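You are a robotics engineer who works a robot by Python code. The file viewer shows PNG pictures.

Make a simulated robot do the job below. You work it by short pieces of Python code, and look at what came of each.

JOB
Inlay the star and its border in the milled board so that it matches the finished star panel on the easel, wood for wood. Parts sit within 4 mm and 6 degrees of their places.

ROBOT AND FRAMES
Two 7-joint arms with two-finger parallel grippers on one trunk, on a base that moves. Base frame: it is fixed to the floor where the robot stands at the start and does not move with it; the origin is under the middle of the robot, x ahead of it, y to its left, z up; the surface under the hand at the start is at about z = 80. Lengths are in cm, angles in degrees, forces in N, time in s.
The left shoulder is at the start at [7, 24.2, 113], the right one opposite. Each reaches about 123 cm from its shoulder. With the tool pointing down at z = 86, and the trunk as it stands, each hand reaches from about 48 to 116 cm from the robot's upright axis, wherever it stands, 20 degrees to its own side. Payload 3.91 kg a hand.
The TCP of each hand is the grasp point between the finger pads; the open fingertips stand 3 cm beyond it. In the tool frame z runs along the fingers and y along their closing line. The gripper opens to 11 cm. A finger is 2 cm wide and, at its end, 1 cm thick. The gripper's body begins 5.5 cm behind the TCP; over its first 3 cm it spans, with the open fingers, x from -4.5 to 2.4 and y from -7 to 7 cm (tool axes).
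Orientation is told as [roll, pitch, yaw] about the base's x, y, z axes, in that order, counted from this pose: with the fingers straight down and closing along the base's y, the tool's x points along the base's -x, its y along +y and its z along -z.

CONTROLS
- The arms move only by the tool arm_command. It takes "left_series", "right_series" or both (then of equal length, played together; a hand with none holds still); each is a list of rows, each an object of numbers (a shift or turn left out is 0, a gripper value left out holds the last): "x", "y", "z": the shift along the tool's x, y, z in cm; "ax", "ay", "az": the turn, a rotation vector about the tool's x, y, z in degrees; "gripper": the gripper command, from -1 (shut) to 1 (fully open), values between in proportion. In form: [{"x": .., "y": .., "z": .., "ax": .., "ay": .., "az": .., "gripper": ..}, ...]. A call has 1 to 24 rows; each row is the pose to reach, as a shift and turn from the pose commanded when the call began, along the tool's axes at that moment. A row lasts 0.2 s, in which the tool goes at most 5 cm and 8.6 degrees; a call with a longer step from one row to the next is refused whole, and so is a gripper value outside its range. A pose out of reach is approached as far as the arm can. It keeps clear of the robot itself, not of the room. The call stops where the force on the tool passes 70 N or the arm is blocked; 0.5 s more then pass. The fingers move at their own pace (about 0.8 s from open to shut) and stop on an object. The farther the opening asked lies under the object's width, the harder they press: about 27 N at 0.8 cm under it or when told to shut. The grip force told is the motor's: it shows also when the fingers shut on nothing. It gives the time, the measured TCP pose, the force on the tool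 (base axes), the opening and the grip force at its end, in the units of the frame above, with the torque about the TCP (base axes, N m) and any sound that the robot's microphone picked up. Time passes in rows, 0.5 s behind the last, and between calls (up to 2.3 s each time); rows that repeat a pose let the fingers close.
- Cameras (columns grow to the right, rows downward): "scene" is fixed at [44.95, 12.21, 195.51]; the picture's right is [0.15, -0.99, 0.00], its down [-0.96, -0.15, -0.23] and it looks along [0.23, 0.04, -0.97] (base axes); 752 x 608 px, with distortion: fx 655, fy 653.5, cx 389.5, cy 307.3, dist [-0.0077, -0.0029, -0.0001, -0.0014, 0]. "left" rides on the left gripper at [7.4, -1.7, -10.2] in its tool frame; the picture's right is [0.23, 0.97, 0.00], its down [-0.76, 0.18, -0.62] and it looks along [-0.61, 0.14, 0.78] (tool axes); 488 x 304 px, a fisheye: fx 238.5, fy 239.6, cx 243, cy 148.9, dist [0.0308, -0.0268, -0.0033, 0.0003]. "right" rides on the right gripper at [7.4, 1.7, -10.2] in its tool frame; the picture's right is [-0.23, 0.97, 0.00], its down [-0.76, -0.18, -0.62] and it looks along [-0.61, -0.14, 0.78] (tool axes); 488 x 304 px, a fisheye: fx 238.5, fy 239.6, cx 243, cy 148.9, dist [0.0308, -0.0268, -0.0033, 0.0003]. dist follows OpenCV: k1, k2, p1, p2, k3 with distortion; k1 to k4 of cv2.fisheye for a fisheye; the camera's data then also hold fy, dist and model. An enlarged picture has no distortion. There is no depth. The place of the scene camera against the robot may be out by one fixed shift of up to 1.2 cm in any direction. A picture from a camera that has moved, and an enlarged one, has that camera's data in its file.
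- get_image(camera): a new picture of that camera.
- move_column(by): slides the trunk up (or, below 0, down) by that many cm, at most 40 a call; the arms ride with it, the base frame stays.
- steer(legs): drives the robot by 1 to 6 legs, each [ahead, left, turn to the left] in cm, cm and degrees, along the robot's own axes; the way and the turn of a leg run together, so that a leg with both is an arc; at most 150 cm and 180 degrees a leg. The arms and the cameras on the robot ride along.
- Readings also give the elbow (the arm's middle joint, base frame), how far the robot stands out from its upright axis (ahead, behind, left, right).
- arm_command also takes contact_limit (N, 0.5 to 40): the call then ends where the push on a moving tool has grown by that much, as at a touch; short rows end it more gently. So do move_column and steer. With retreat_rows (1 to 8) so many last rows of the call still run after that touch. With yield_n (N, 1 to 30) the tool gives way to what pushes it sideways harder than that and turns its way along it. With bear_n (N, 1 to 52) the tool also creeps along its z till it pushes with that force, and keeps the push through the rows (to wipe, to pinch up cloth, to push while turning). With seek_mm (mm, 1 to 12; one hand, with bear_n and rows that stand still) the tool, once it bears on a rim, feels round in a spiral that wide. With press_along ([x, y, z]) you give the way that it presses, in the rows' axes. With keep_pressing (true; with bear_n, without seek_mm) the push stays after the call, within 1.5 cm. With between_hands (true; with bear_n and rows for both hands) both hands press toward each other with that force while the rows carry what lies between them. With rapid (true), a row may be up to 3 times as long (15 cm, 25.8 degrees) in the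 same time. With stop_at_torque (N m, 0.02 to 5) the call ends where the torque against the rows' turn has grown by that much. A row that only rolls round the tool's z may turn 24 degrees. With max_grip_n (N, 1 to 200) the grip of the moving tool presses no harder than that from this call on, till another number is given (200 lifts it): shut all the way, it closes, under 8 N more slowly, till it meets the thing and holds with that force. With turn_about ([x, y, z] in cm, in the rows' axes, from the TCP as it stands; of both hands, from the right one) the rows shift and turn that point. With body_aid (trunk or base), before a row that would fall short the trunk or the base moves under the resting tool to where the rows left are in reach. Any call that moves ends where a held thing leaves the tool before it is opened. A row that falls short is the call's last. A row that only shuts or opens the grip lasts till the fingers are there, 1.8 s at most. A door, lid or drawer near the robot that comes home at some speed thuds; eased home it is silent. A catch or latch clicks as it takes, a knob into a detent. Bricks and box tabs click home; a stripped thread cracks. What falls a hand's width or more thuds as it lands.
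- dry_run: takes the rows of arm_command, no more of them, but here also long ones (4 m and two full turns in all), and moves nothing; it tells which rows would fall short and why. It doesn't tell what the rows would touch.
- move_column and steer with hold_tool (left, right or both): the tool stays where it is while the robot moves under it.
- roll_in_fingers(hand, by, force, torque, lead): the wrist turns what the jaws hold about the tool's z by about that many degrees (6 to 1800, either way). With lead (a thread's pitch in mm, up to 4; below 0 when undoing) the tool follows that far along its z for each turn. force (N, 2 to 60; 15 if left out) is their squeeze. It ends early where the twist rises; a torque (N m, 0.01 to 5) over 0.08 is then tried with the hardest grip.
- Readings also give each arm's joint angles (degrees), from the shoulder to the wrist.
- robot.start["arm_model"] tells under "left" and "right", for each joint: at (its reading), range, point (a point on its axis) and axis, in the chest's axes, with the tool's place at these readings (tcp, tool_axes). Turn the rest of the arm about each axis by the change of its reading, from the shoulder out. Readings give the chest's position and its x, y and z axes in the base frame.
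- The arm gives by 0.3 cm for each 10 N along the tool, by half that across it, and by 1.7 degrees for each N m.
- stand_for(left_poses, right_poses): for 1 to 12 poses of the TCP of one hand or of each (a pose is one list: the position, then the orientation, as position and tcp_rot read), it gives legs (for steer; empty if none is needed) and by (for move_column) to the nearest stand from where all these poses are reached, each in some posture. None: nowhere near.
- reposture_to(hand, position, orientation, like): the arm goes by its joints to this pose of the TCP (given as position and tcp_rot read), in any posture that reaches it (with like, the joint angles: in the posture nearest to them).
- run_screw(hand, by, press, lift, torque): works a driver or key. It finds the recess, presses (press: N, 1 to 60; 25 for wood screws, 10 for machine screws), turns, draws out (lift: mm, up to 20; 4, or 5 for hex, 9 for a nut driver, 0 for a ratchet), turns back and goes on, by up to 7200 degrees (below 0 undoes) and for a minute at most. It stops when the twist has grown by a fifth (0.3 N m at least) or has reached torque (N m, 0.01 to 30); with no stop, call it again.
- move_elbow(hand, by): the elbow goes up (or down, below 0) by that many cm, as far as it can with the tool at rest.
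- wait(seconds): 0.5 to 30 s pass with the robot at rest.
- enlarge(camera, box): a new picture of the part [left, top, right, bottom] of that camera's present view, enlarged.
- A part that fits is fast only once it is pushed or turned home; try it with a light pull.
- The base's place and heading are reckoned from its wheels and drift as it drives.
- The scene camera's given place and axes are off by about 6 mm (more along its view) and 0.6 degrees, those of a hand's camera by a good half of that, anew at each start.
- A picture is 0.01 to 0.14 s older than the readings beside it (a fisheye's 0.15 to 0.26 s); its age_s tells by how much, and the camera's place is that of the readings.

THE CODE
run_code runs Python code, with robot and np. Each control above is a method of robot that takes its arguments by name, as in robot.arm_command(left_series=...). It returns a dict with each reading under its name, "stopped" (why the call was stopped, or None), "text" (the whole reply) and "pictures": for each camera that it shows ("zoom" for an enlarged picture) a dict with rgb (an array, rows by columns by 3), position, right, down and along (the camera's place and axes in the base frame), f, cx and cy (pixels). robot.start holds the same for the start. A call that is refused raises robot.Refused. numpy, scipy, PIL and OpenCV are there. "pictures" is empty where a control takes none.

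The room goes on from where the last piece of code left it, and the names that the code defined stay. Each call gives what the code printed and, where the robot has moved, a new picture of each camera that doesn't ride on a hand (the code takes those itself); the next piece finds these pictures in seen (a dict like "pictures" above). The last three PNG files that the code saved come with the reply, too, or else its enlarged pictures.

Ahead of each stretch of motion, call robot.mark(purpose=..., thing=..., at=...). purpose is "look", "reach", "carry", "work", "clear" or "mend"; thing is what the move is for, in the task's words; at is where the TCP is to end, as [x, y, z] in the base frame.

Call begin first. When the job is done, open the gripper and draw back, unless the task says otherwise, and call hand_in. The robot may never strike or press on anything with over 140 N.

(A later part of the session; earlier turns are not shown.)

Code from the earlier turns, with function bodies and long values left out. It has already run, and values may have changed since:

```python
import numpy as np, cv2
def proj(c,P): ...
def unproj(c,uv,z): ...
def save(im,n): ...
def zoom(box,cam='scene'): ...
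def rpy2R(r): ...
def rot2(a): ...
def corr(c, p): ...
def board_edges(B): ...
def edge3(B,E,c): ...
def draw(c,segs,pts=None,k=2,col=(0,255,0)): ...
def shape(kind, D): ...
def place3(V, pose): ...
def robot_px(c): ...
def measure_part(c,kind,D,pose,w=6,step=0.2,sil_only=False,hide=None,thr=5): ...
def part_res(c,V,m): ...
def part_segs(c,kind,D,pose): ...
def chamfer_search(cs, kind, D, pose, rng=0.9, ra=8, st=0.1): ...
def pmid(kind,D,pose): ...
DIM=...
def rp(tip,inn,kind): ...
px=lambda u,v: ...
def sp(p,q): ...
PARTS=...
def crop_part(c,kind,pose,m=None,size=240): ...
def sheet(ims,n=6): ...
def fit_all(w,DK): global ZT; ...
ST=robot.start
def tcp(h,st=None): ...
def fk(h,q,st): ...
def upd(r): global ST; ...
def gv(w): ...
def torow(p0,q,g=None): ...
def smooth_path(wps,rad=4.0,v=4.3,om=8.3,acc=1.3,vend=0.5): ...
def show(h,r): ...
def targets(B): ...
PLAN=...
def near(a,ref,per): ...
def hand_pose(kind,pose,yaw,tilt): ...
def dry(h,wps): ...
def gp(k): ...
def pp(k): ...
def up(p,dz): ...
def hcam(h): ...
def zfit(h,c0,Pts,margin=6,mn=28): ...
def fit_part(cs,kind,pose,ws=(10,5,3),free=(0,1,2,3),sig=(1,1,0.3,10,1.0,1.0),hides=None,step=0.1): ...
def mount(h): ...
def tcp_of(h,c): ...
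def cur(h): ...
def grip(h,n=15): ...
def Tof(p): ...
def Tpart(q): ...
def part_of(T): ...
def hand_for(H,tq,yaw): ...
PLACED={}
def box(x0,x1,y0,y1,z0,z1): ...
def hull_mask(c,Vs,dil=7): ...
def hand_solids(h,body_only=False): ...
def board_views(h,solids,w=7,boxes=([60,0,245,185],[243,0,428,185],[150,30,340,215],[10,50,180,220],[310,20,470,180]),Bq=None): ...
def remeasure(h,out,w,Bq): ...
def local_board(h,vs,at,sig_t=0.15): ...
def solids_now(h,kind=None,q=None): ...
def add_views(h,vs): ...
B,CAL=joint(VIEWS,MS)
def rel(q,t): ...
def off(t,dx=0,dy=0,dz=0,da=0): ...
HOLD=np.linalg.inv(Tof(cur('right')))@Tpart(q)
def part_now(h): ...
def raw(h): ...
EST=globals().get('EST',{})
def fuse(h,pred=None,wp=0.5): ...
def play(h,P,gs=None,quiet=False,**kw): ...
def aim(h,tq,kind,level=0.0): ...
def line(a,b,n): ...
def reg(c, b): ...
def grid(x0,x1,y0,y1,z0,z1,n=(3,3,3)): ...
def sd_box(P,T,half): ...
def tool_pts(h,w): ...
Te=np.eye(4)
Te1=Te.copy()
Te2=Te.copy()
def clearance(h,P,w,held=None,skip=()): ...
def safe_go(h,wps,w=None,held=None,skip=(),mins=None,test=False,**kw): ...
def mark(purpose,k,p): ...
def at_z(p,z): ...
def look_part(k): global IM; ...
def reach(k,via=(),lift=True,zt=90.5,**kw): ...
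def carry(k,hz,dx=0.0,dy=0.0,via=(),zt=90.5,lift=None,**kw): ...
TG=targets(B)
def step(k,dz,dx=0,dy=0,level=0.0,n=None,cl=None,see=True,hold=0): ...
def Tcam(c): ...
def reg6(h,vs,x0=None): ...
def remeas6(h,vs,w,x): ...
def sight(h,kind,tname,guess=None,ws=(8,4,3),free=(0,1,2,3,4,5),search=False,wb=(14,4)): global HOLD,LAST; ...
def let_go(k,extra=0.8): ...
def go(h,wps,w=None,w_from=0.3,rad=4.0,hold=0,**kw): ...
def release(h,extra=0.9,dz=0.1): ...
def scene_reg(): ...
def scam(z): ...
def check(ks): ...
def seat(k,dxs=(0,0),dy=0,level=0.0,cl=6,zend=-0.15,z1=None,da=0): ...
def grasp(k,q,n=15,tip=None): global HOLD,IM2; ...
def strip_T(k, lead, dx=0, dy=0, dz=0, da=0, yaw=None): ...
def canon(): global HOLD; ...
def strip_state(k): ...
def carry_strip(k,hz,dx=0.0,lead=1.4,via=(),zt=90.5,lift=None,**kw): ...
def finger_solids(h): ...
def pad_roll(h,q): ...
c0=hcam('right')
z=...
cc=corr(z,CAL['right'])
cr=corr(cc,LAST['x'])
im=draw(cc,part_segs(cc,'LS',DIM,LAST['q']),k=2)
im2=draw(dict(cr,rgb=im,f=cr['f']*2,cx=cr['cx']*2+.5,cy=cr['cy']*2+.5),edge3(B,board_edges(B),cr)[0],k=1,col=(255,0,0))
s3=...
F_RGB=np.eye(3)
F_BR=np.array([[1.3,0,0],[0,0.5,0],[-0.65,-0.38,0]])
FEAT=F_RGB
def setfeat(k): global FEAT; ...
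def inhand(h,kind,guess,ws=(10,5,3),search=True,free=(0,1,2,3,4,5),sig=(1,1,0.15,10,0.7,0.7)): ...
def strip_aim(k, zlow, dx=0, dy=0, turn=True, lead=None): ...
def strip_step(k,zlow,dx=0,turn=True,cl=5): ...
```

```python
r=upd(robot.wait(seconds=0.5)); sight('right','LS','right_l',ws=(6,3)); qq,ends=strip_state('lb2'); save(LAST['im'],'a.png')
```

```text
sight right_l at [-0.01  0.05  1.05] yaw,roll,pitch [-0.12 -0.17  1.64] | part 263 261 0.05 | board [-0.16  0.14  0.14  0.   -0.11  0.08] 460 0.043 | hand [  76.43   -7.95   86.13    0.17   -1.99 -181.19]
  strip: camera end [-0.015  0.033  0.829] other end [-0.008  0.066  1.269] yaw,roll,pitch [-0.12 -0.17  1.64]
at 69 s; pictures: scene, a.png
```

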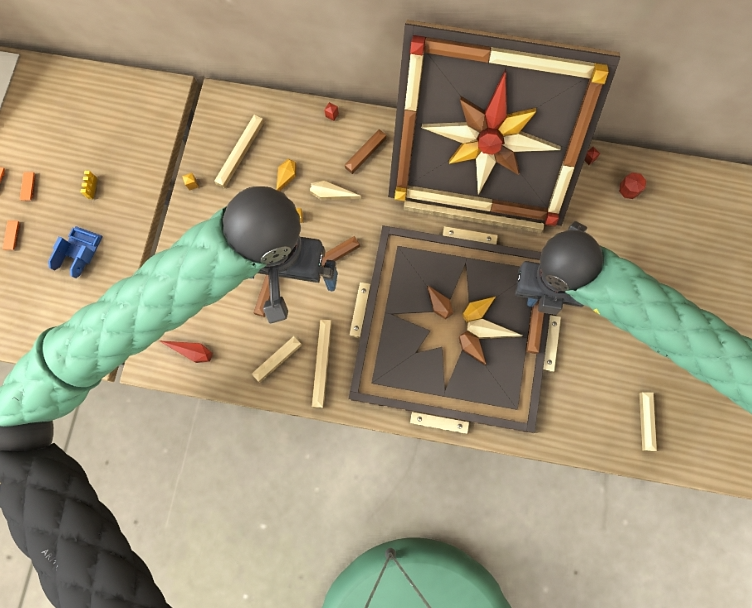

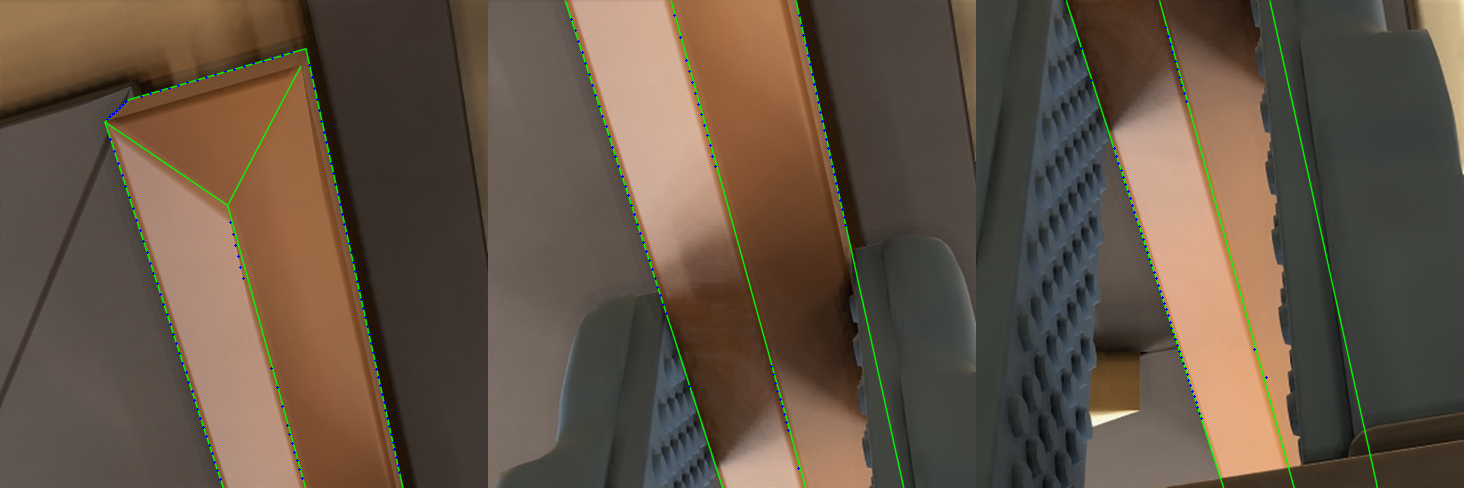

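```python
def strip_seat(k,dx0=0,dx1=0,turn=False,cl=7,zend=-0.15,dy=0):
    h=PLAN[k][0]; a=EST[h].copy(); qq,ends=strip_state(k); z0=ends[0][2]
    if not turn: dy=dy-0.2*(ends[1][1]-ends[0][1])
    t1=strip_aim(k,max(min(z0,0.76),z0-0.1),dx=dx0,dy=dy,turn=turn); t2=strip_aim(k,0.27,dx=dx0,dy=dy,turn=turn)
    t3=strip_aim(k,0.22,dx=dx0,dy=dy,turn=turn,lead=0); t4=strip_aim(k,0.2,dx=dx1,dy=dy,turn=turn,lead=0); t5=strip_aim(k,zend,dx=dx1,dy=dy,turn=turn,lead=0)
    print('  seat',(t1-a).round(2))
    P=[t1]+list(line(t1,t2,max(2,int(np.ceil((t1[2]-t2[2])/0.2)))))+list(line(t2,t3,2))+(list(line(t3,t4,3)) if abs(dx1-dx0)>0.1 else [])+list(line(t4,t5,2))+[t5]
    r=play(h,P,contact_limit=cl); sight(h,PARTS[k][0],PLAN[k][1],ws=(8,3)); return strip_state(k)
qq,ends=strip_seat('lb2'); save(LAST['im'],'a.png')
```

```text
strip: camera end [-0.015  0.033  0.829] other end [-0.008  0.066  1.269] yaw,roll,pitch [-0.12 -0.17  1.64]
  seat [ 0.01 -0.04 -0.07  0.    0.    0.  ]
  right t 71.9 stop stopped in row 9 (right hand): the force on the tool changed by as much as was asked; the commanded pose now lies on the row's line, as far along as the tool got [76.68, -8.16, 85.23] [-0.2, 0.0, 178.9] F [0.7, 1.1, 1.2] T [0.02, -0.01, -0.01] w 1.83 13.0 q [76.7, 35.2, -80.9, 102.5, -100.7, 93.3, 67.2] {}
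  sight right_l at [ 0.05 -0.04 -0.02] yaw,roll,pitch [0.02 0.12 0.08] | part 260 259 0.04 | board [-0.1  -0.04  0.19 -0.07 -0.09 -0.1 ] 442 0.048 | hand [  76.39   -8.08   85.22   -0.12   -0.14 -181.09]
  strip: camera end [ 0.05  -0.037 -0.033] other end [ 0.05  -0.042 -0.011] yaw,roll,pitch [0.02 0.12 0.08]
at 72 s; pictures: scene, a.png
```

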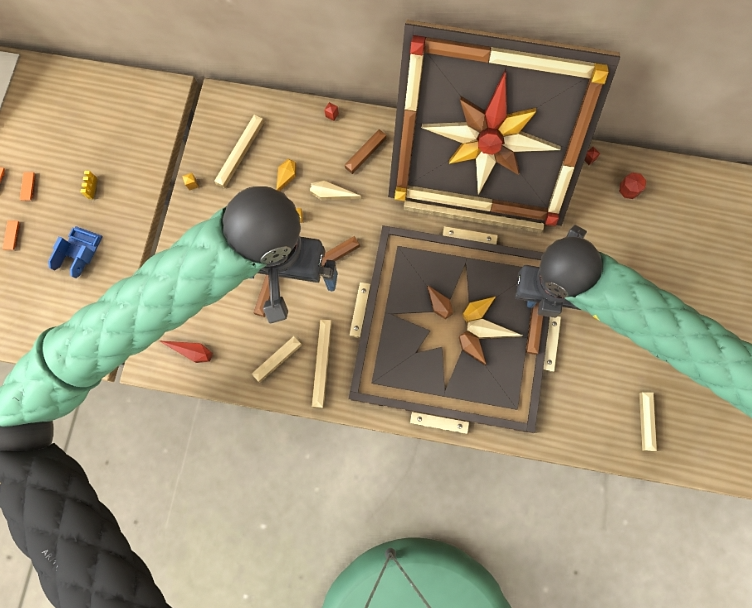

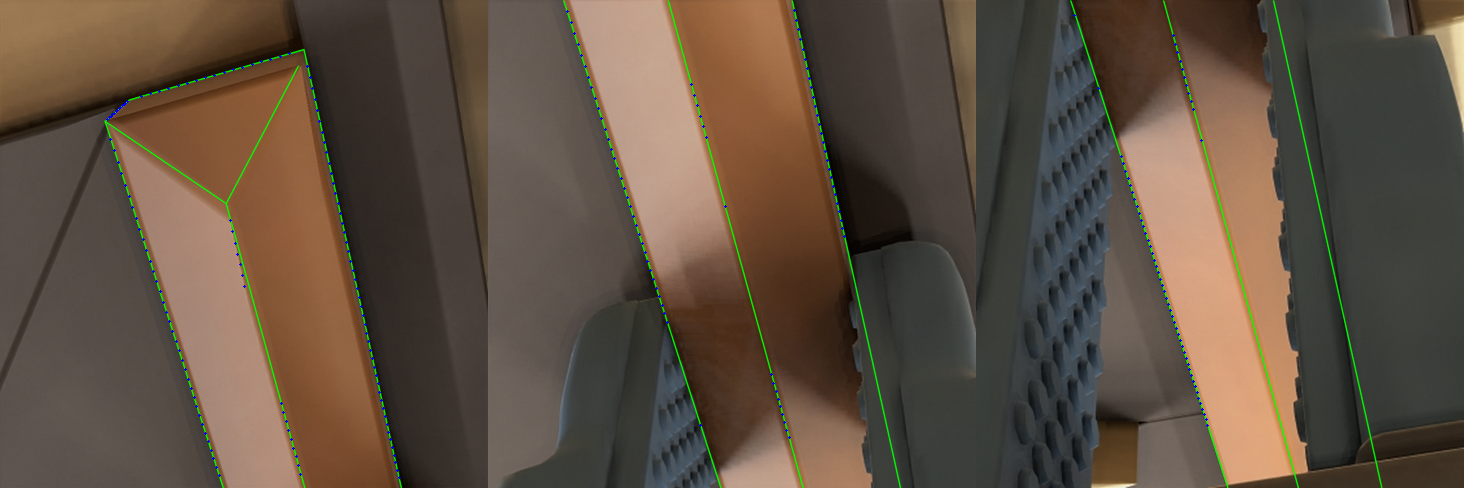

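```python
eg=let_go('lb2',0.7); strip_state('lb2')
for k in PARTS:
    if k not in PLACED: PARTS[k][1][:2]=np.array([70.5,5.75])+1.008*(PARTS[k][1][:2]-[70.374,5.616])
for T_ in(Te,Te1,Te2): T_[:3,3]+=[0.35,0.13,-0.2]
g=gp('cr2'); print(g.round(2))
for tl in(25,30,35):
    PLAN['cr2']=('right','NR',-312,-271,tl); g=gp('cr2'); Rz=rpy2R(g[3:])[:,2]
    hov=g.copy();hov[:3]-=Rz*2.8; top=g.copy(); top[:3]-=Rz*7
    print(tl,clearance('right',[top,hov,g],4.4,skip=('cr2',)),dry('right',[at_z(EST['right'],91),np.r_[92,-20,91,0,-tl*0.7,-270],top,g]))
```

```text
right t 72.7 stop None [76.69, -8.21, 85.28] [-0.1, -0.1, 178.9] F [0.5, 0.3, 0.7] T [0.0, 0.0, 0.01] w 2.53 0.0 q [76.7, 35.2, -80.9, 102.5, -100.6, 93.4, 67.2] {}
  sight right_l at [ 0.05 -0.03 -0.07] yaw,roll,pitch [ 0.03 -0.26  0.17] | part 352 350 0.06 | board [-0.1  -0.06  0.2  -0.09 -0.1  -0.11] 442 0.044 | hand [  76.41   -8.14   85.24   -0.08   -0.2  -181.1 ]
  strip: camera end [ 0.046 -0.027 -0.097] other end [ 0.046 -0.035 -0.05 ] yaw,roll,pitch [ 0.03 -0.26  0.17]
[ 106.31  -16.     84.35    0.    -25.   -312.05]
25 ({'easel': 1.7, 'wall': 0.4, 'part': 4.2, 'board': 15.1, 'hand': 49.9}, 'O') every row is in reach
30 ({'easel': 2.1, 'wall': 0.8, 'part': 3.8, 'board': 14.7, 'hand': 50.3}, 'O') every row is in reach
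35 ({'easel': 2.4, 'wall': 0.8, 'part': 3.3, 'board': 14.3, 'hand': 50.7}, 'O') every row is in reach
at 73 s; pictures: scene, 438_zoom.png, 439_zoom.png, 440_zoom.png
```

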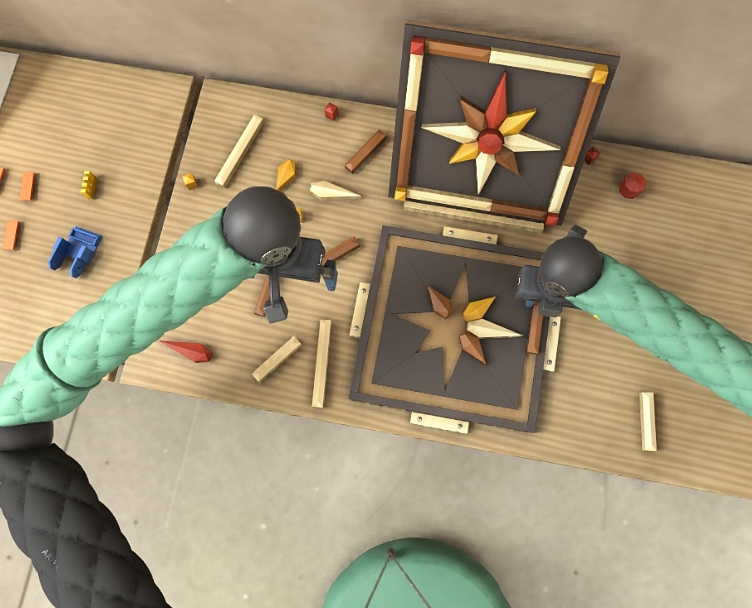

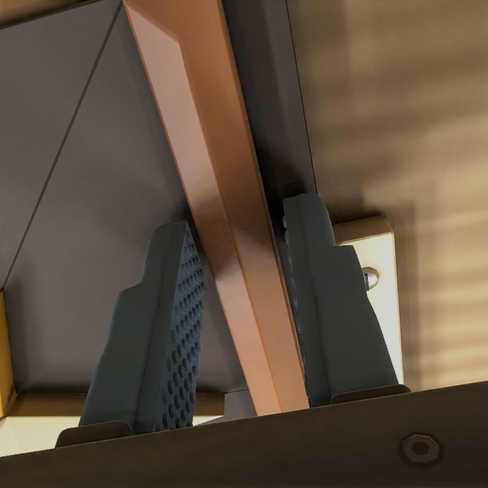

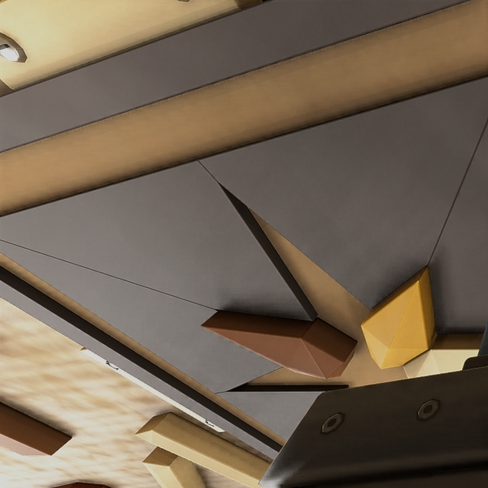

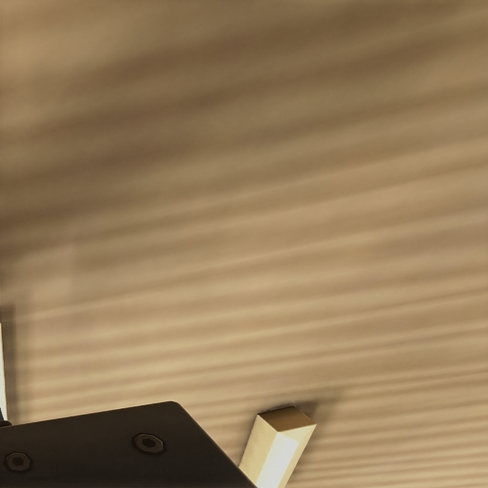

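```python
PLAN['cr2']=('right','NR',-312,-271,30); setfeat('cr2')
q,ok=reach('cr2',via=[np.r_[91,-20,91.5,0,-18,-270]],mins=dict(board=-0.05,part=0.1,wall=0.7),rad=5.0); print(ok); save(IM,'b.png')
```

```text
rows 21 clear ({'easel': 7.7, 'wall': 19.0, 'part': 0.3, 'board': 0.4, 'hand': 28.2}, 'lb2') ({'easel': 2.7, 'wall': 1.7, 'part': 1.4, 'board': 6.1, 'hand': 36.9}, 'cr2')
  right t 77.2 stop None [105.39, -17.32, 86.85] [-0.2, -29.8, 48.1] F [0.2, -0.1, -0.6] T [0.0, -0.02, 0.01] w 4.41 0.0 q [73.2, 29.6, -67.5, 65.9, -101.1, 67.1, 163.0] {}
  look cr2 was [107.15 -15.05  80.25  47.95] now [107.01 -14.96  80.09  47.38] 153 151 0.16
True
at 77 s; pictures: scene, b.png
```

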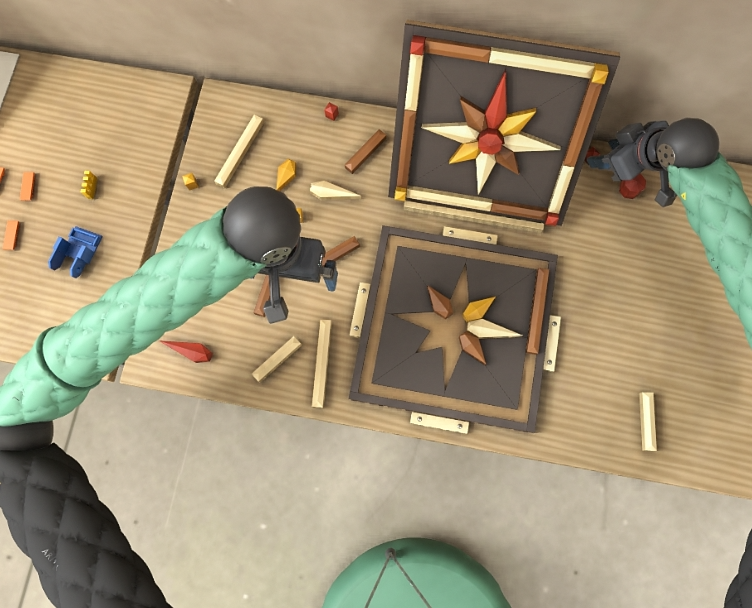

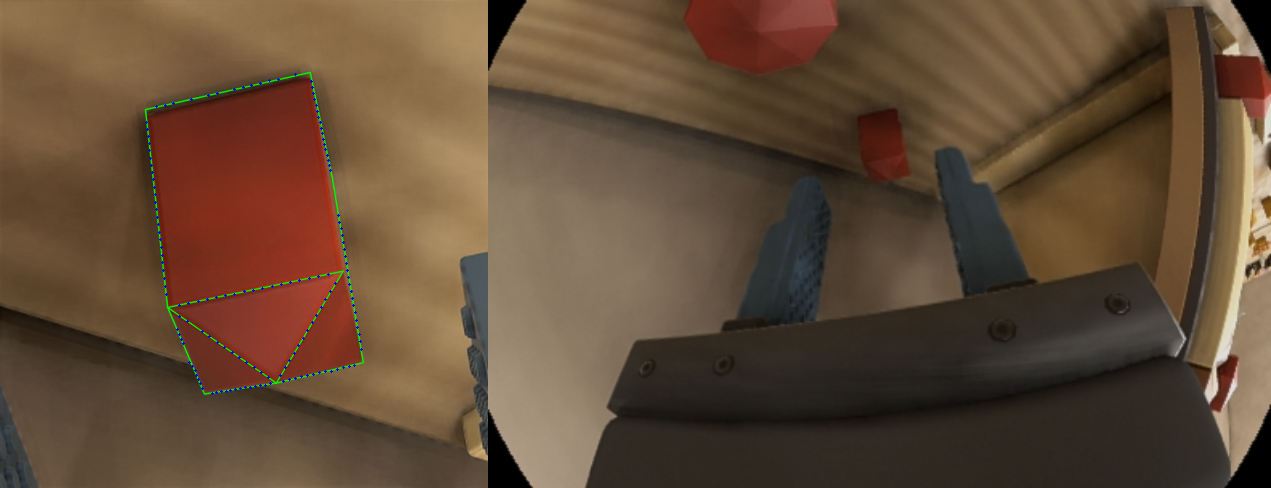

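```python
c0=corr(hcam('right'),CAL['right']); leg=unproj(c0,np.array([(1170-488,35),(975-488,165)])*304/488,80.15); print('leg foot',leg.round(1))
assert leg[:,1].min()>-11.5
grasp('cr2',q); save(IM2,'a.png')
a=EST['right'].copy(); lift=a.copy(); lift[:3]+=[-2.5,-2.8,6.5]
e=carry('cr2',1.25,dy=0.25,lift=lift,via=[np.r_[90,-20,91.5,0,-30,-298]],hold=2,mins=dict(wall=0.5),rad=5.0); save(LAST['im'],'b.png')
```

```text
leg foot [[ 93.9  -8.1  80.2]
 [107.2  -7.9  80.2]]
  grasp [ 106.    -16.06   84.23    0.    -30.   -312.62] from [ 105.38  -17.21   86.87   -0.28  -29.97 -311.77]
  right t 78.3 stop None [106.04, -16.03, 84.1] [0.0, -30.0, 47.4] F [-0.4, -0.4, -0.5] T [0.01, 0.01, -0.01] w 4.41 0.0 q [72.1, 28.0, -67.9, 63.9, -102.0, 65.3, 163.2] {}
  right t 79.8 stop None [106.07, -16.01, 84.13] [0.1, -30.0, 47.3] F [0.0, -0.3, 0.1] T [0.06, -0.02, 0.03] w 1.81 12.3 q [72.1, 28.0, -67.8, 63.9, -101.9, 65.3, 163.1] {}
  held [107.   -14.84  80.17  47.29   0.     0.  ] 88 83 0.18 grip pt in tool [0.81 0.08 4.34] cur [ 106.06  -15.99   84.32    0.18  -30.15 -312.72]
  target [  56.59   -8.96   85.48    0.18  -30.15 -271.07]
  rows 17 clear ({'easel': 1.9, 'wall': 1.1, 'part': 2.7, 'board': 8.7, 'hand': 44.9}, 'O') ({'easel': 7.9, 'wall': 16.8, 'part': 3.9, 'board': 0.8, 'hand': 34.8}, 'lb2')
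  right t 83.7 stop None [56.53, -8.92, 86.67] [0.1, -30.2, 88.8] F [0.2, 0.1, 0.1] T [-0.04, 0.02, -0.01] w 1.82 16.3 q [61.4, 52.8, -69.7, 131.2, -97.1, 69.3, 164.3] {}
  sight NR at [0.14 0.38 1.42] yaw,roll,pitch [-1.22 -0.29 -0.65] | part 98 85 0.22 | board [-0.17  0.2   0.05 -0.02  0.18  0.05] 404 0.058 | hand [  56.73   -8.88   86.89    0.3   -30.46 -271.05]
at 84 s; pictures: scene, a.png, b.png
```

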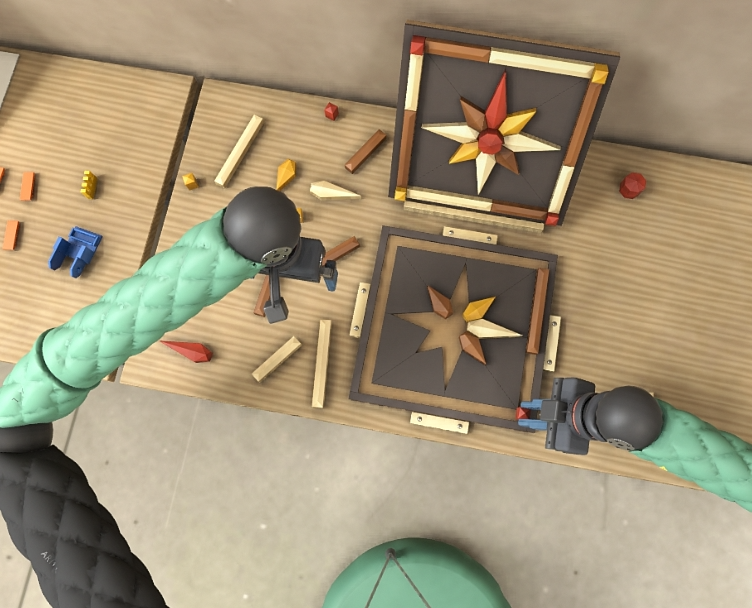

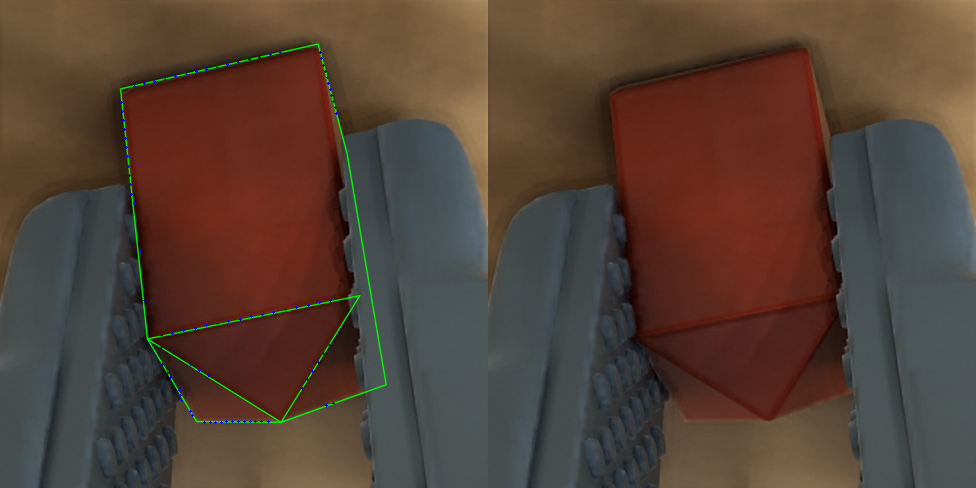

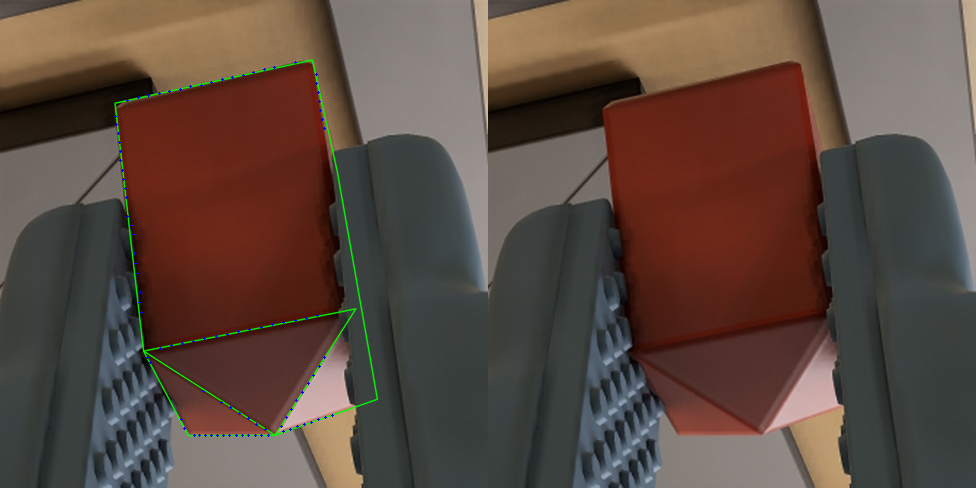

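```python
_inhand=inhand
def inhand(h,kind,guess,ws=(10,5,3),search=True,free=(0,1,2,3,4,5),sig=(1,1,0.15,10,0.7,0.7)):
    if kind in('C','O') and ST[h+'_gripper_force']>3:
        T=Tof(cur(h)); y=T[:3,1]; yaw=np.degrees(np.arctan2(y[1],y[0]))+90; Tq=Tpart(guess); x=np.r_[rot2(yaw)@[1,0],0]
        pitch=np.degrees(np.arcsin(Tq[:3,2]@x)); q=pad_roll(h,np.r_[guess[:3],yaw,0,pitch])
        if search: q=_inhand(h,kind,q,ws=(12,6),search=False,free=(0,1,2),sig=sig)[0]
        return _inhand(h,kind,q,ws=ws,search=False,free=(0,1,2,5) if 5 in free else (0,1,2),sig=sig)
    return _inhand(h,kind,guess,ws=ws,search=search,free=free,sig=sig)
e=sight('right','C','NR'); print(HOLD.round(3)); save(LAST['im'],'a.png')
vs=LAST['vs']; save(sheet([draw(corr(corr(v[0],CAL['right']),LAST['x']),edge3(B,board_edges(B),corr(v[0],CAL['right']))[0],v[2],k=1) for v in vs[:3]],3),'b.png')
```

```text
sight NR at [0.12 0.37 1.43] yaw,roll,pitch [ 0.18 -0.27  0.76] | part 93 80 0.2 | board [-0.18  0.21  0.04 -0.02  0.2   0.06] 408 0.056 | hand [  56.73   -8.89   86.9     0.31  -30.46 -271.04]
[[ 0.869 -0.    -0.495  0.787]
 [-0.    -1.    -0.     0.094]
 [-0.495  0.    -0.869  4.345]
 [ 0.     0.     0.     1.   ]]
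at 84 s; pictures: a.png, b.png
```

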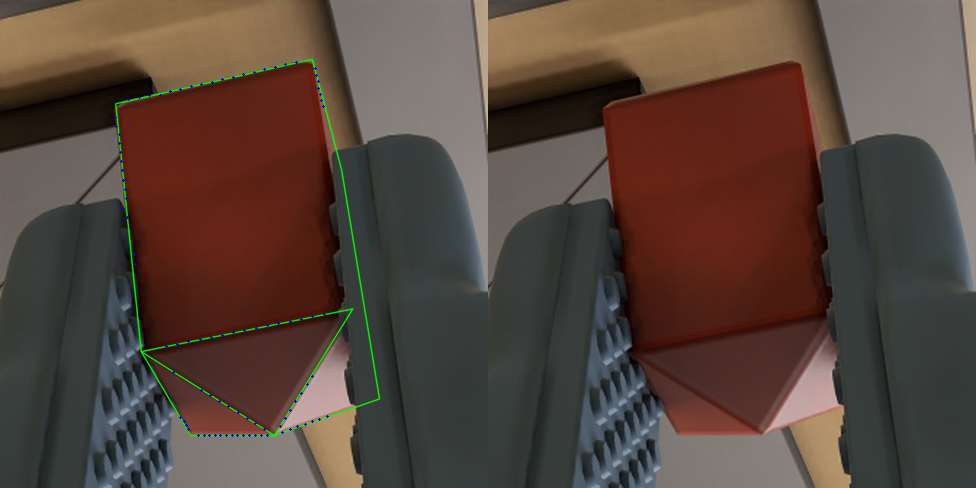

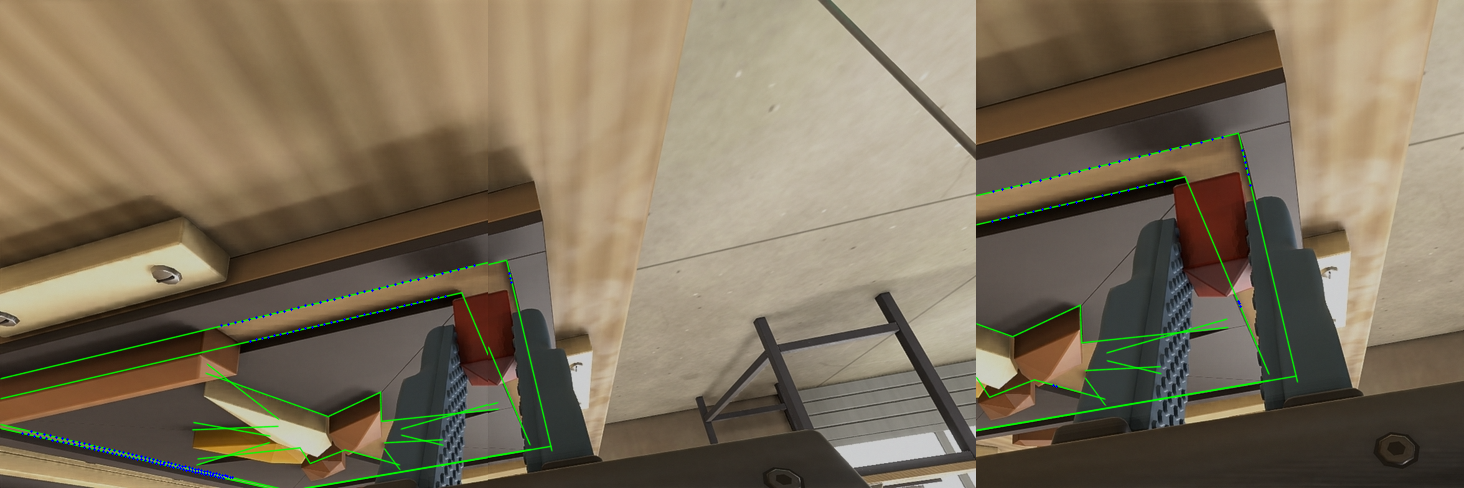

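```python
def seat(k,d0=(0,0),d1=(0,0),level=0.0,cl=6,zend=-0.2,z1=None,da=0,zmid=0.28):
    h=PLAN[k][0]; kind=PARTS[k][0]; tg=TG[PLAN[k][1]]; a=EST[h].copy()
    z0=LAST['eg'][2]; z1=z1 if z1 is not None else max(min(z0,0.76),z0-0.12)
    A=lambda d,dz:aim(h,off(tg,dx=d[0],dy=d[1],dz=dz,da=da),kind,level)
    t1=A(d0,z1); t2=A(d0,zmid); t3=A(d1,zmid-0.13); t4=A(d1,zend)
    print('  seat',(t1-a).round(2))
    P=[t1]+list(line(t1,t2,max(2,int(np.ceil((t1[2]-t2[2])/0.22)))))+list(line(t2,t3,1 if np.linalg.norm(np.subtract(d0,d1))<0.15 else 2))+list(line(t3,t4,2))+[t4]
    r=play(h,P,contact_limit=cl); sight(h,kind,PLAN[k][1],ws=(6,3)); return r
r=seat('cr2',(0,0.22),(0,0),level=1.0); save(LAST['im'],'a.png')
```

```text
seat [-0.14 -0.09 -0.1  -0.31  0.76 -0.03]
  right t 86.4 stop stopped in row 11 (right hand): the force on the tool changed by as much as was asked; the commanded pose now lies on the row's line, as far along as the tool got [56.56, -9.15, 85.53] [0.2, -29.6, 88.8] F [-0.9, -0.3, 0.1] T [0.03, -0.01, -0.02] w 1.82 15.5 q [60.6, 53.1, -70.2, 131.2, -98.4, 69.3, 164.1] {}
  sight NR at [-0.04 -0.07  0.12] yaw,roll,pitch [ 0.14 -0.24  0.06] | part 72 66 0.18 | board [-0.25  0.12  0.08 -0.17  0.2   0.06] 277 0.053 | hand [  56.58   -9.18   85.56    0.28  -29.86 -271.06]
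at 86 s; pictures: scene, a.png
```

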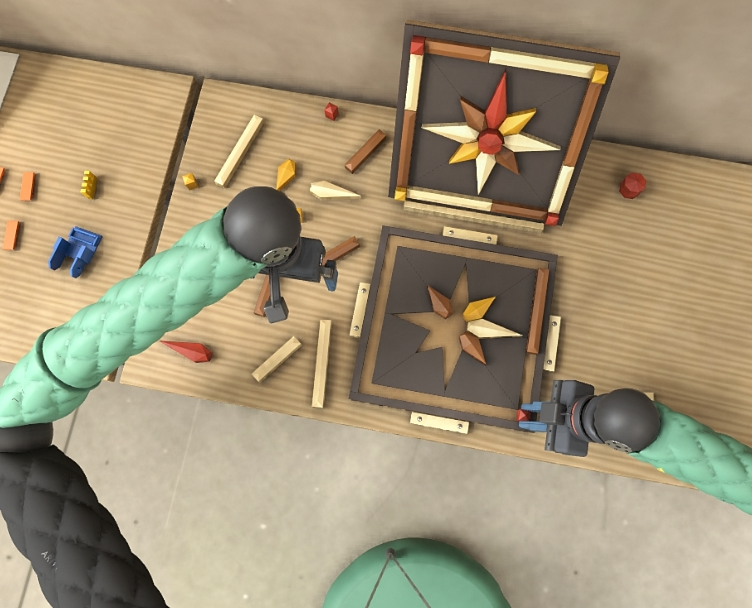

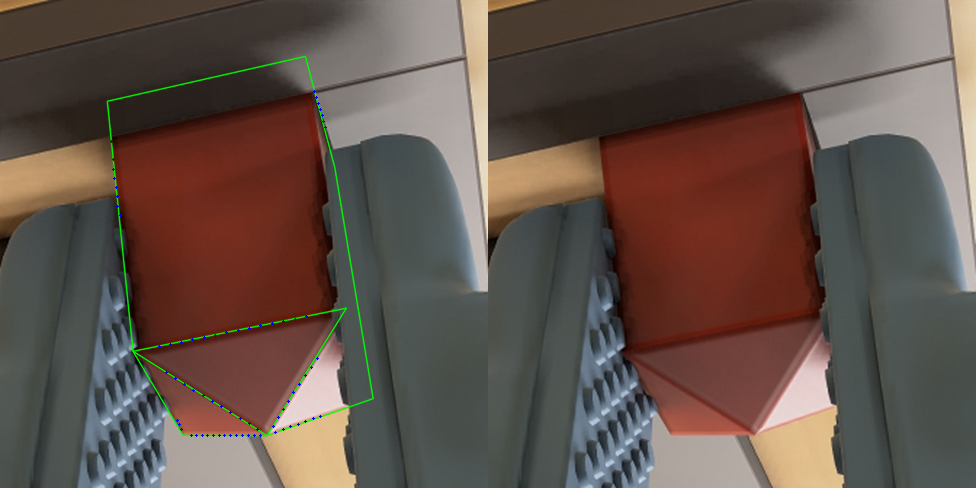

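```python
eg=let_go('cr2',0.8); assert eg[2]<0.25
PLACED['cr2']=np.r_[PLACED['cr2'][:4]]
setfeat('sc2'); q,ok=reach('sc2',mins=dict(board=-0.05,part=0.1)); print(ok); save(IM,'b.png')
XS=scene_reg(); setfeat('lb2'); save(check(['lb2','cr2']),'c.png'); setfeat('sc2')
```

```text
right t 87.2 stop None [56.57, -9.19, 85.57] [0.3, -29.5, 88.8] F [-0.3, 0.1, 0.2] T [-0.01, -0.01, 0.03] w 2.65 0.1 q [60.6, 53.1, -70.2, 131.2, -98.3, 69.4, 164.1] {}
  sight NR at [-0.04 -0.01  0.09] yaw,roll,pitch [ 0.06 -0.05  0.19] | part 131 119 0.12 | board [-0.19  0.07  0.19 -0.18  0.1   0.02] 324 0.048 | hand [  56.56   -9.13   85.52    0.26  -29.82 -271.13]
  rows 17 clear ({'easel': 28.3, 'wall': 45.3, 'part': 0.3, 'board': 0.6, 'hand': 35.3}, 'cr2') ({'easel': 28.7, 'wall': 41.4, 'part': 2.4, 'board': 6.7, 'hand': 38.6}, 'sc2')
  right t 91.5 stop None [59.11, -29.41, 86.93] [0.3, 0.1, -172.7] F [0.7, -0.8, 0.2] T [0.0, 0.0, 0.0] w 4.2 0.0 q [67.2, 64.8, -72.2, 128.6, -99.9, 93.6, 54.6] {}
  look sc2 was [ 59.12 -29.35  80.25   7.3 ] now [ 59.26 -29.37  80.13   7.33] 363 357 0.14
True
scene reg [-0.05 -0.02  0.22  0.02 -0.01  0.  ] 1318 0.08
lb2 right_l [ 0.05 -0.05] -0.03 646 637 0.09
cr2 NR [-0.02 -0.  ] 0.26 186 163 0.19
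at 92 s; pictures: scene, b.png, c.png
```

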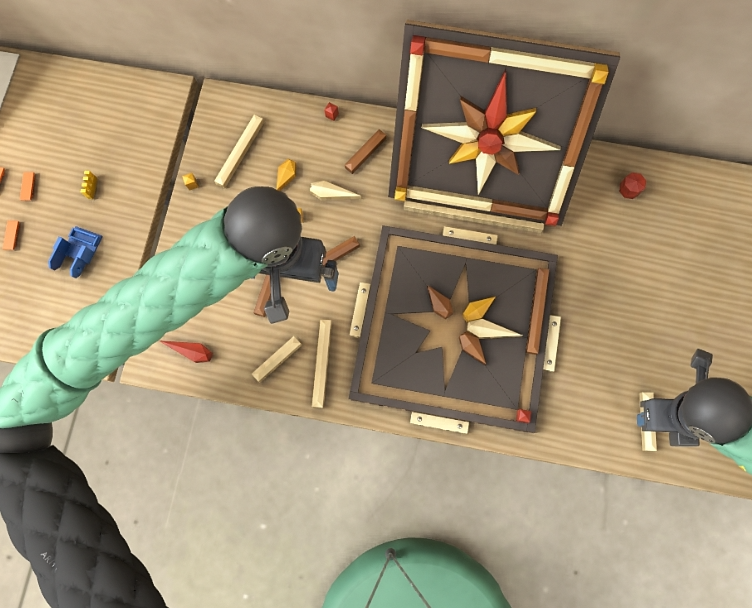

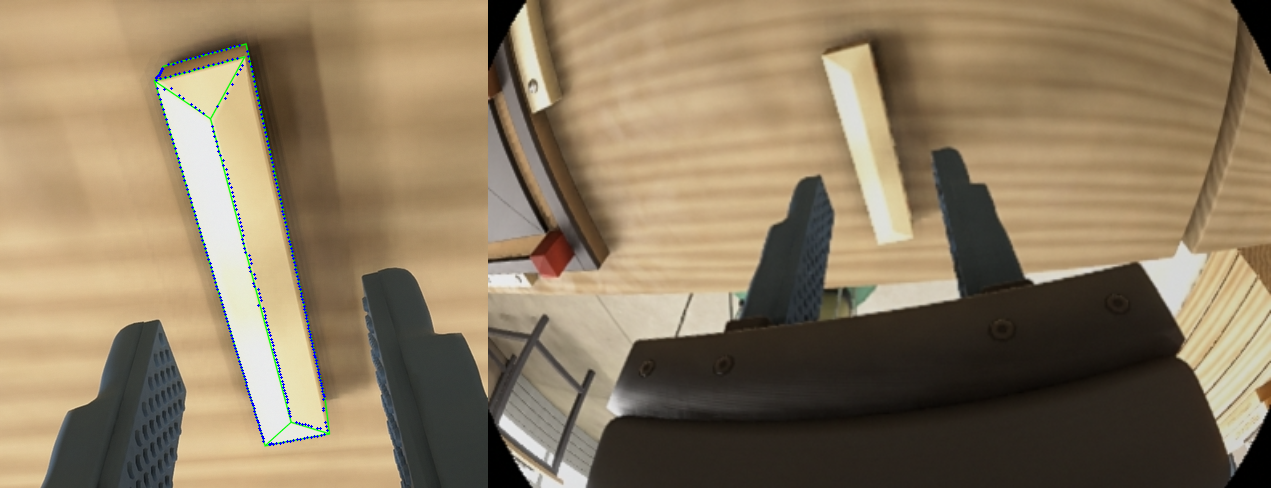

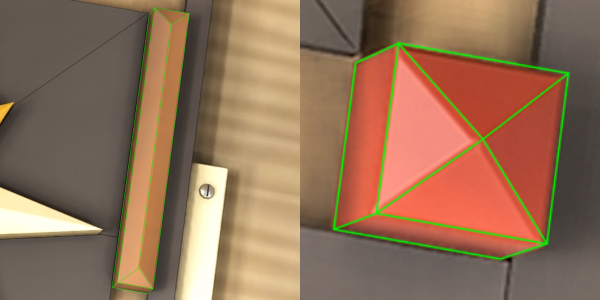

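```python
grasp('sc2',q); save(IM2,'a.png')
carry_strip('sc2',2.4,dx=0.45,lead=1.6); save(LAST['im'],'b.png'); print(HOLD[:3].round(3))
```

```text
grasp [  59.26  -29.37   84.02    0.      0.   -172.67] from [  59.03  -29.56   86.9     0.22   -0.06 -172.49]
  right t 92.6 stop None [59.34, -29.21, 84.03] [-0.2, -0.2, -173.1] F [0.4, -0.1, -0.9] T [0.01, -0.01, -0.01] w 4.2 0.1 q [66.5, 64.5, -74.7, 127.7, -101.7, 91.0, 54.8] {}
  right t 94.1 stop None [59.32, -29.25, 84.08] [-0.1, 0.0, -173.2] F [-0.2, -0.9, 2.0] T [0.0, -0.03, 0.01] w 1.86 13.1 q [66.4, 64.6, -74.6, 127.8, -101.8, 90.9, 54.8] {}
  held [ 59.22 -29.45  80.22   7.19   0.     0.  ] 365 343 0.21 grip pt in tool [0.09 0.1  3.95] cur [  59.11  -29.38   84.17   -0.34    0.02 -173.04]
  target [  62.95   -7.77   85.27   -0.33   -1.58 -181.3 ]
  rows 10 clear ({'easel': 27.2, 'wall': 40.3, 'part': 99.0, 'board': 11.1, 'hand': 41.2}, None) ({'easel': 20.7, 'wall': 38.2, 'part': 0.6, 'board': 1.8, 'hand': 27.4}, 'cr2')
  right t 97.1 stop None [62.87, -7.54, 87.65] [-0.3, -1.4, 179.2] F [-1.0, 0.3, -0.3] T [-0.03, 0.0, -0.01] w 1.83 12.9 q [72.1, 39.2, -75.9, 120.7, -99.8, 98.9, 79.9] {}
  sight right_s at [0.2  0.26 2.39] yaw,roll,pitch [0.47 0.4  1.32] | part 339 332 0.1 | board [-0.08 -0.04  0.15  0.03 -0.03  0.01] 552 0.038 | hand [  62.69   -7.51   87.65   -0.4    -1.39 -180.76]
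  strip: camera end [0.203 0.301 2.281] other end [0.206 0.221 2.506] yaw,roll,pitch [0.47 0.4  1.32]
[[ 1.    -0.003 -0.001  0.102]
 [-0.003 -1.    -0.     0.099]
 [-0.001  0.    -1.     3.93 ]]
at 97 s; pictures: scene, a.png, b.png
```

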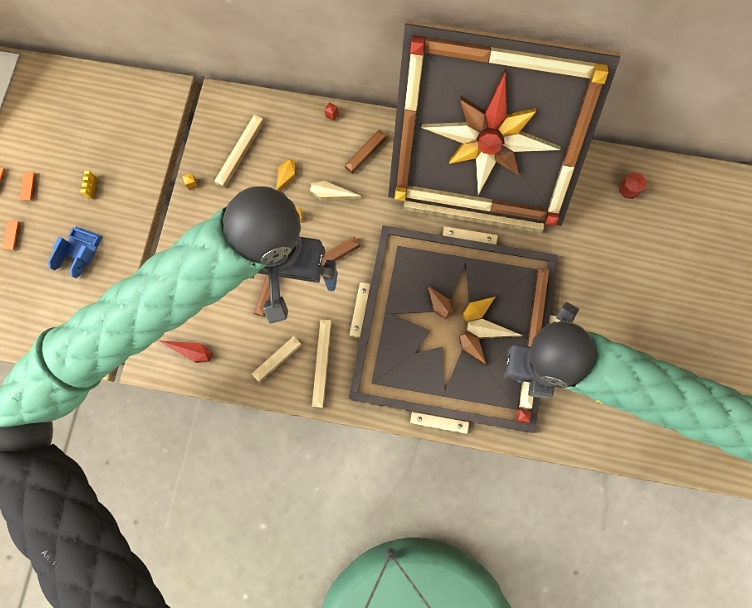

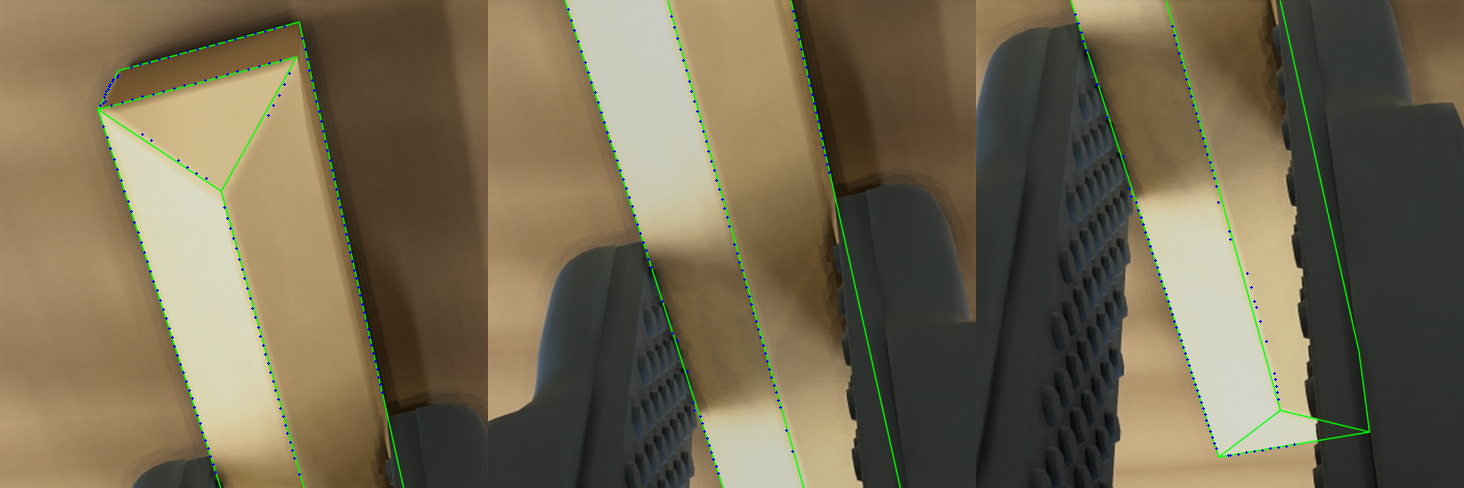

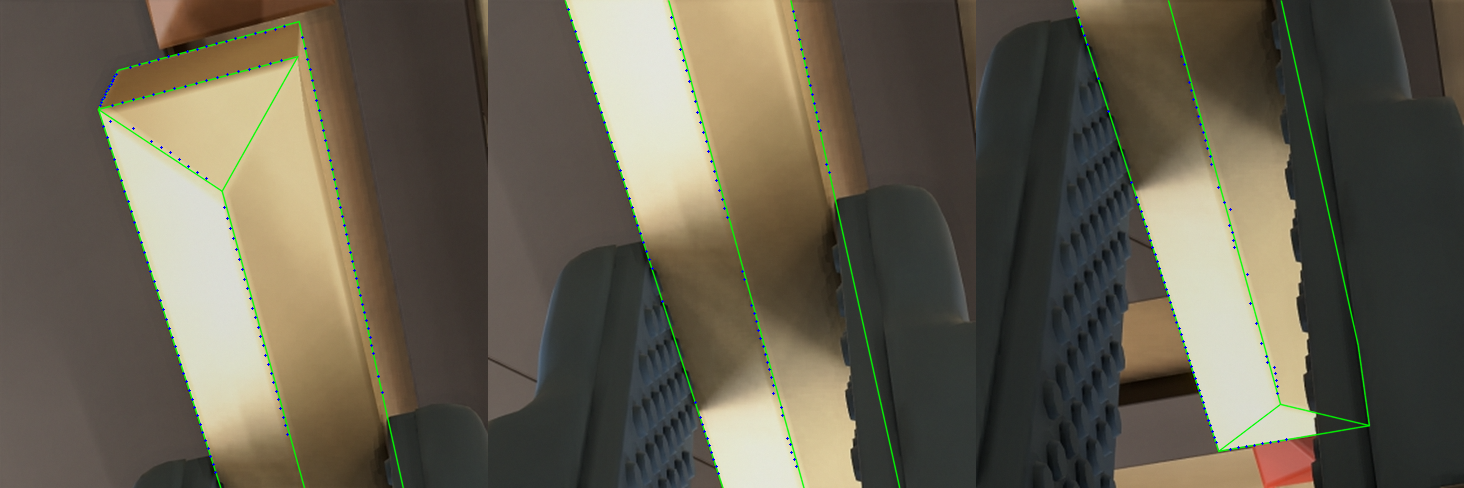

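```python
def strip_step(k,zlow,dx=0,turn=True,cl=5):
    h=PLAN[k][0]; a=EST[h].copy(); t=strip_aim(k,zlow,dx=dx,turn=turn); print('  step',(t-a).round(2))
    n=max(2,int(np.ceil(abs(t[2]-a[2])/0.35))+1); P=np.array([t]*n); P[:,2]=a[2]+(np.arange(n)+0.3)/(n-0.7)*(t[2]-a[2])
    r=play(h,list(P)+[t]*3,contact_limit=cl); sight(h,PARTS[k][0],PLAN[k][1],ws=(6,3)); return strip_state(k)
qq,ends=strip_step('sc2',0.8,dx=0.01)
assert not ST['stopped']
if abs(ends[0][1])<0.12 and abs(ends[0][1]-ends[1][1])<0.1: qq,ends=strip_seat('sc2',0.01,0.01)
save(LAST['im'],'a.png')
```

```text
step [-0.2  -0.26 -1.48  0.    0.   -0.47]
  right t 99.1 stop None [62.55, -8.01, 86.0] [-0.2, -1.4, 178.4] F [-0.9, 0.0, -0.4] T [-0.01, -0.01, 0.01] w 1.83 13.0 q [71.0, 39.7, -76.5, 120.9, -101.1, 98.2, 80.3] {}
  sight right_s at [-0.   -0.16  0.86] yaw,roll,pitch [-0.32  0.27  1.35] | part 361 343 0.22 | board [ 0.01 -0.09  0.16  0.02 -0.06  0.07] 425 0.035 | hand [  62.48   -7.92   86.11   -0.27   -1.48 -181.53]
  strip: camera end [-0.003 -0.187  0.746] other end [ 0.    -0.132  0.977] yaw,roll,pitch [-0.32  0.27  1.35]
at 99 s; pictures: scene, a.png
```

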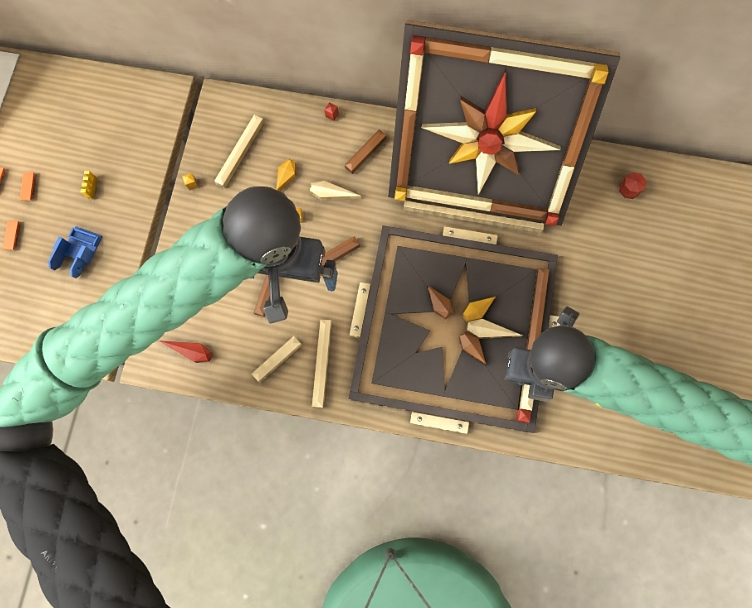

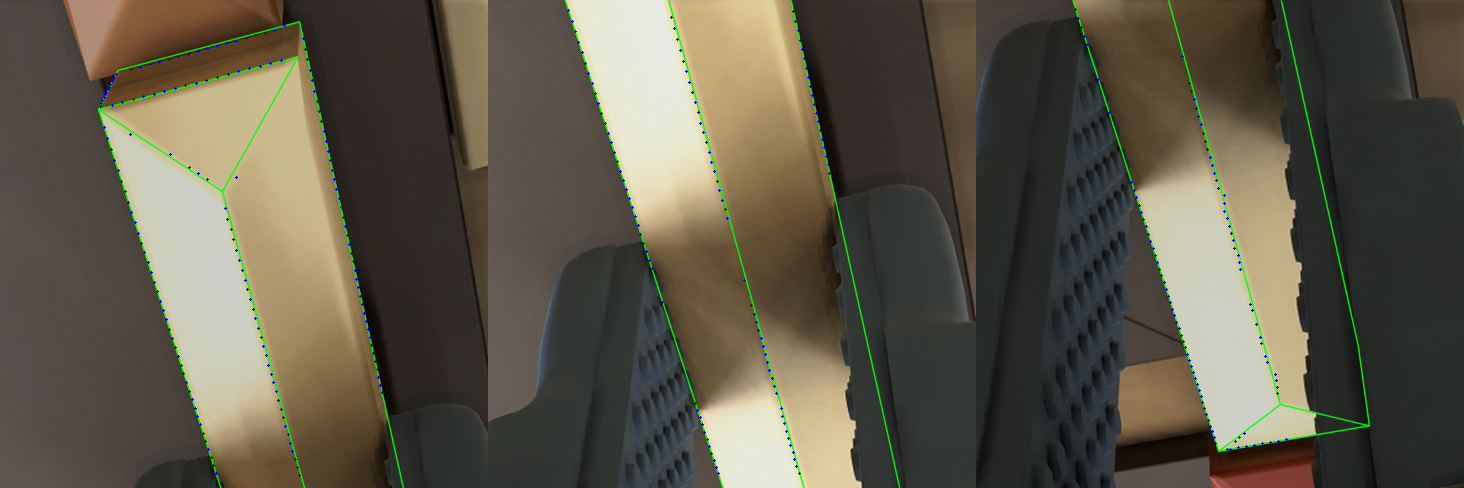

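```python
qq,ends=strip_seat('sc2',0.01,0.01); save(LAST['im'],'a.png')
```

```text
strip: camera end [-0.003 -0.187  0.746] other end [ 0.    -0.132  0.977] yaw,roll,pitch [-0.32  0.27  1.35]
  seat [ 0.02  0.18 -0.    0.    0.    0.  ]
  right t 101.1 stop None [62.62, -7.79, 85.36] [-0.2, -0.3, 178.6] F [-0.2, -1.4, 5.3] T [-0.05, 0.0, 0.06] w 1.83 13.1 q [70.5, 39.6, -77.0, 121.1, -102.9, 97.5, 80.3] {}
  sight right_s at [0.06 0.02 0.16] yaw,roll,pitch [-0.27  0.35 -0.31] | part 340 335 0.13 | board [-0.16  0.02  0.21 -0.05 -0.15  0.04] 344 0.037 | hand [  62.44   -7.74   85.38   -0.35   -0.28 -181.46]
  strip: camera end [ 0.061 -0.006  0.19 ] other end [0.062 0.04  0.136] yaw,roll,pitch [-0.27  0.35 -0.31]
at 101 s; pictures: scene, a.png
```

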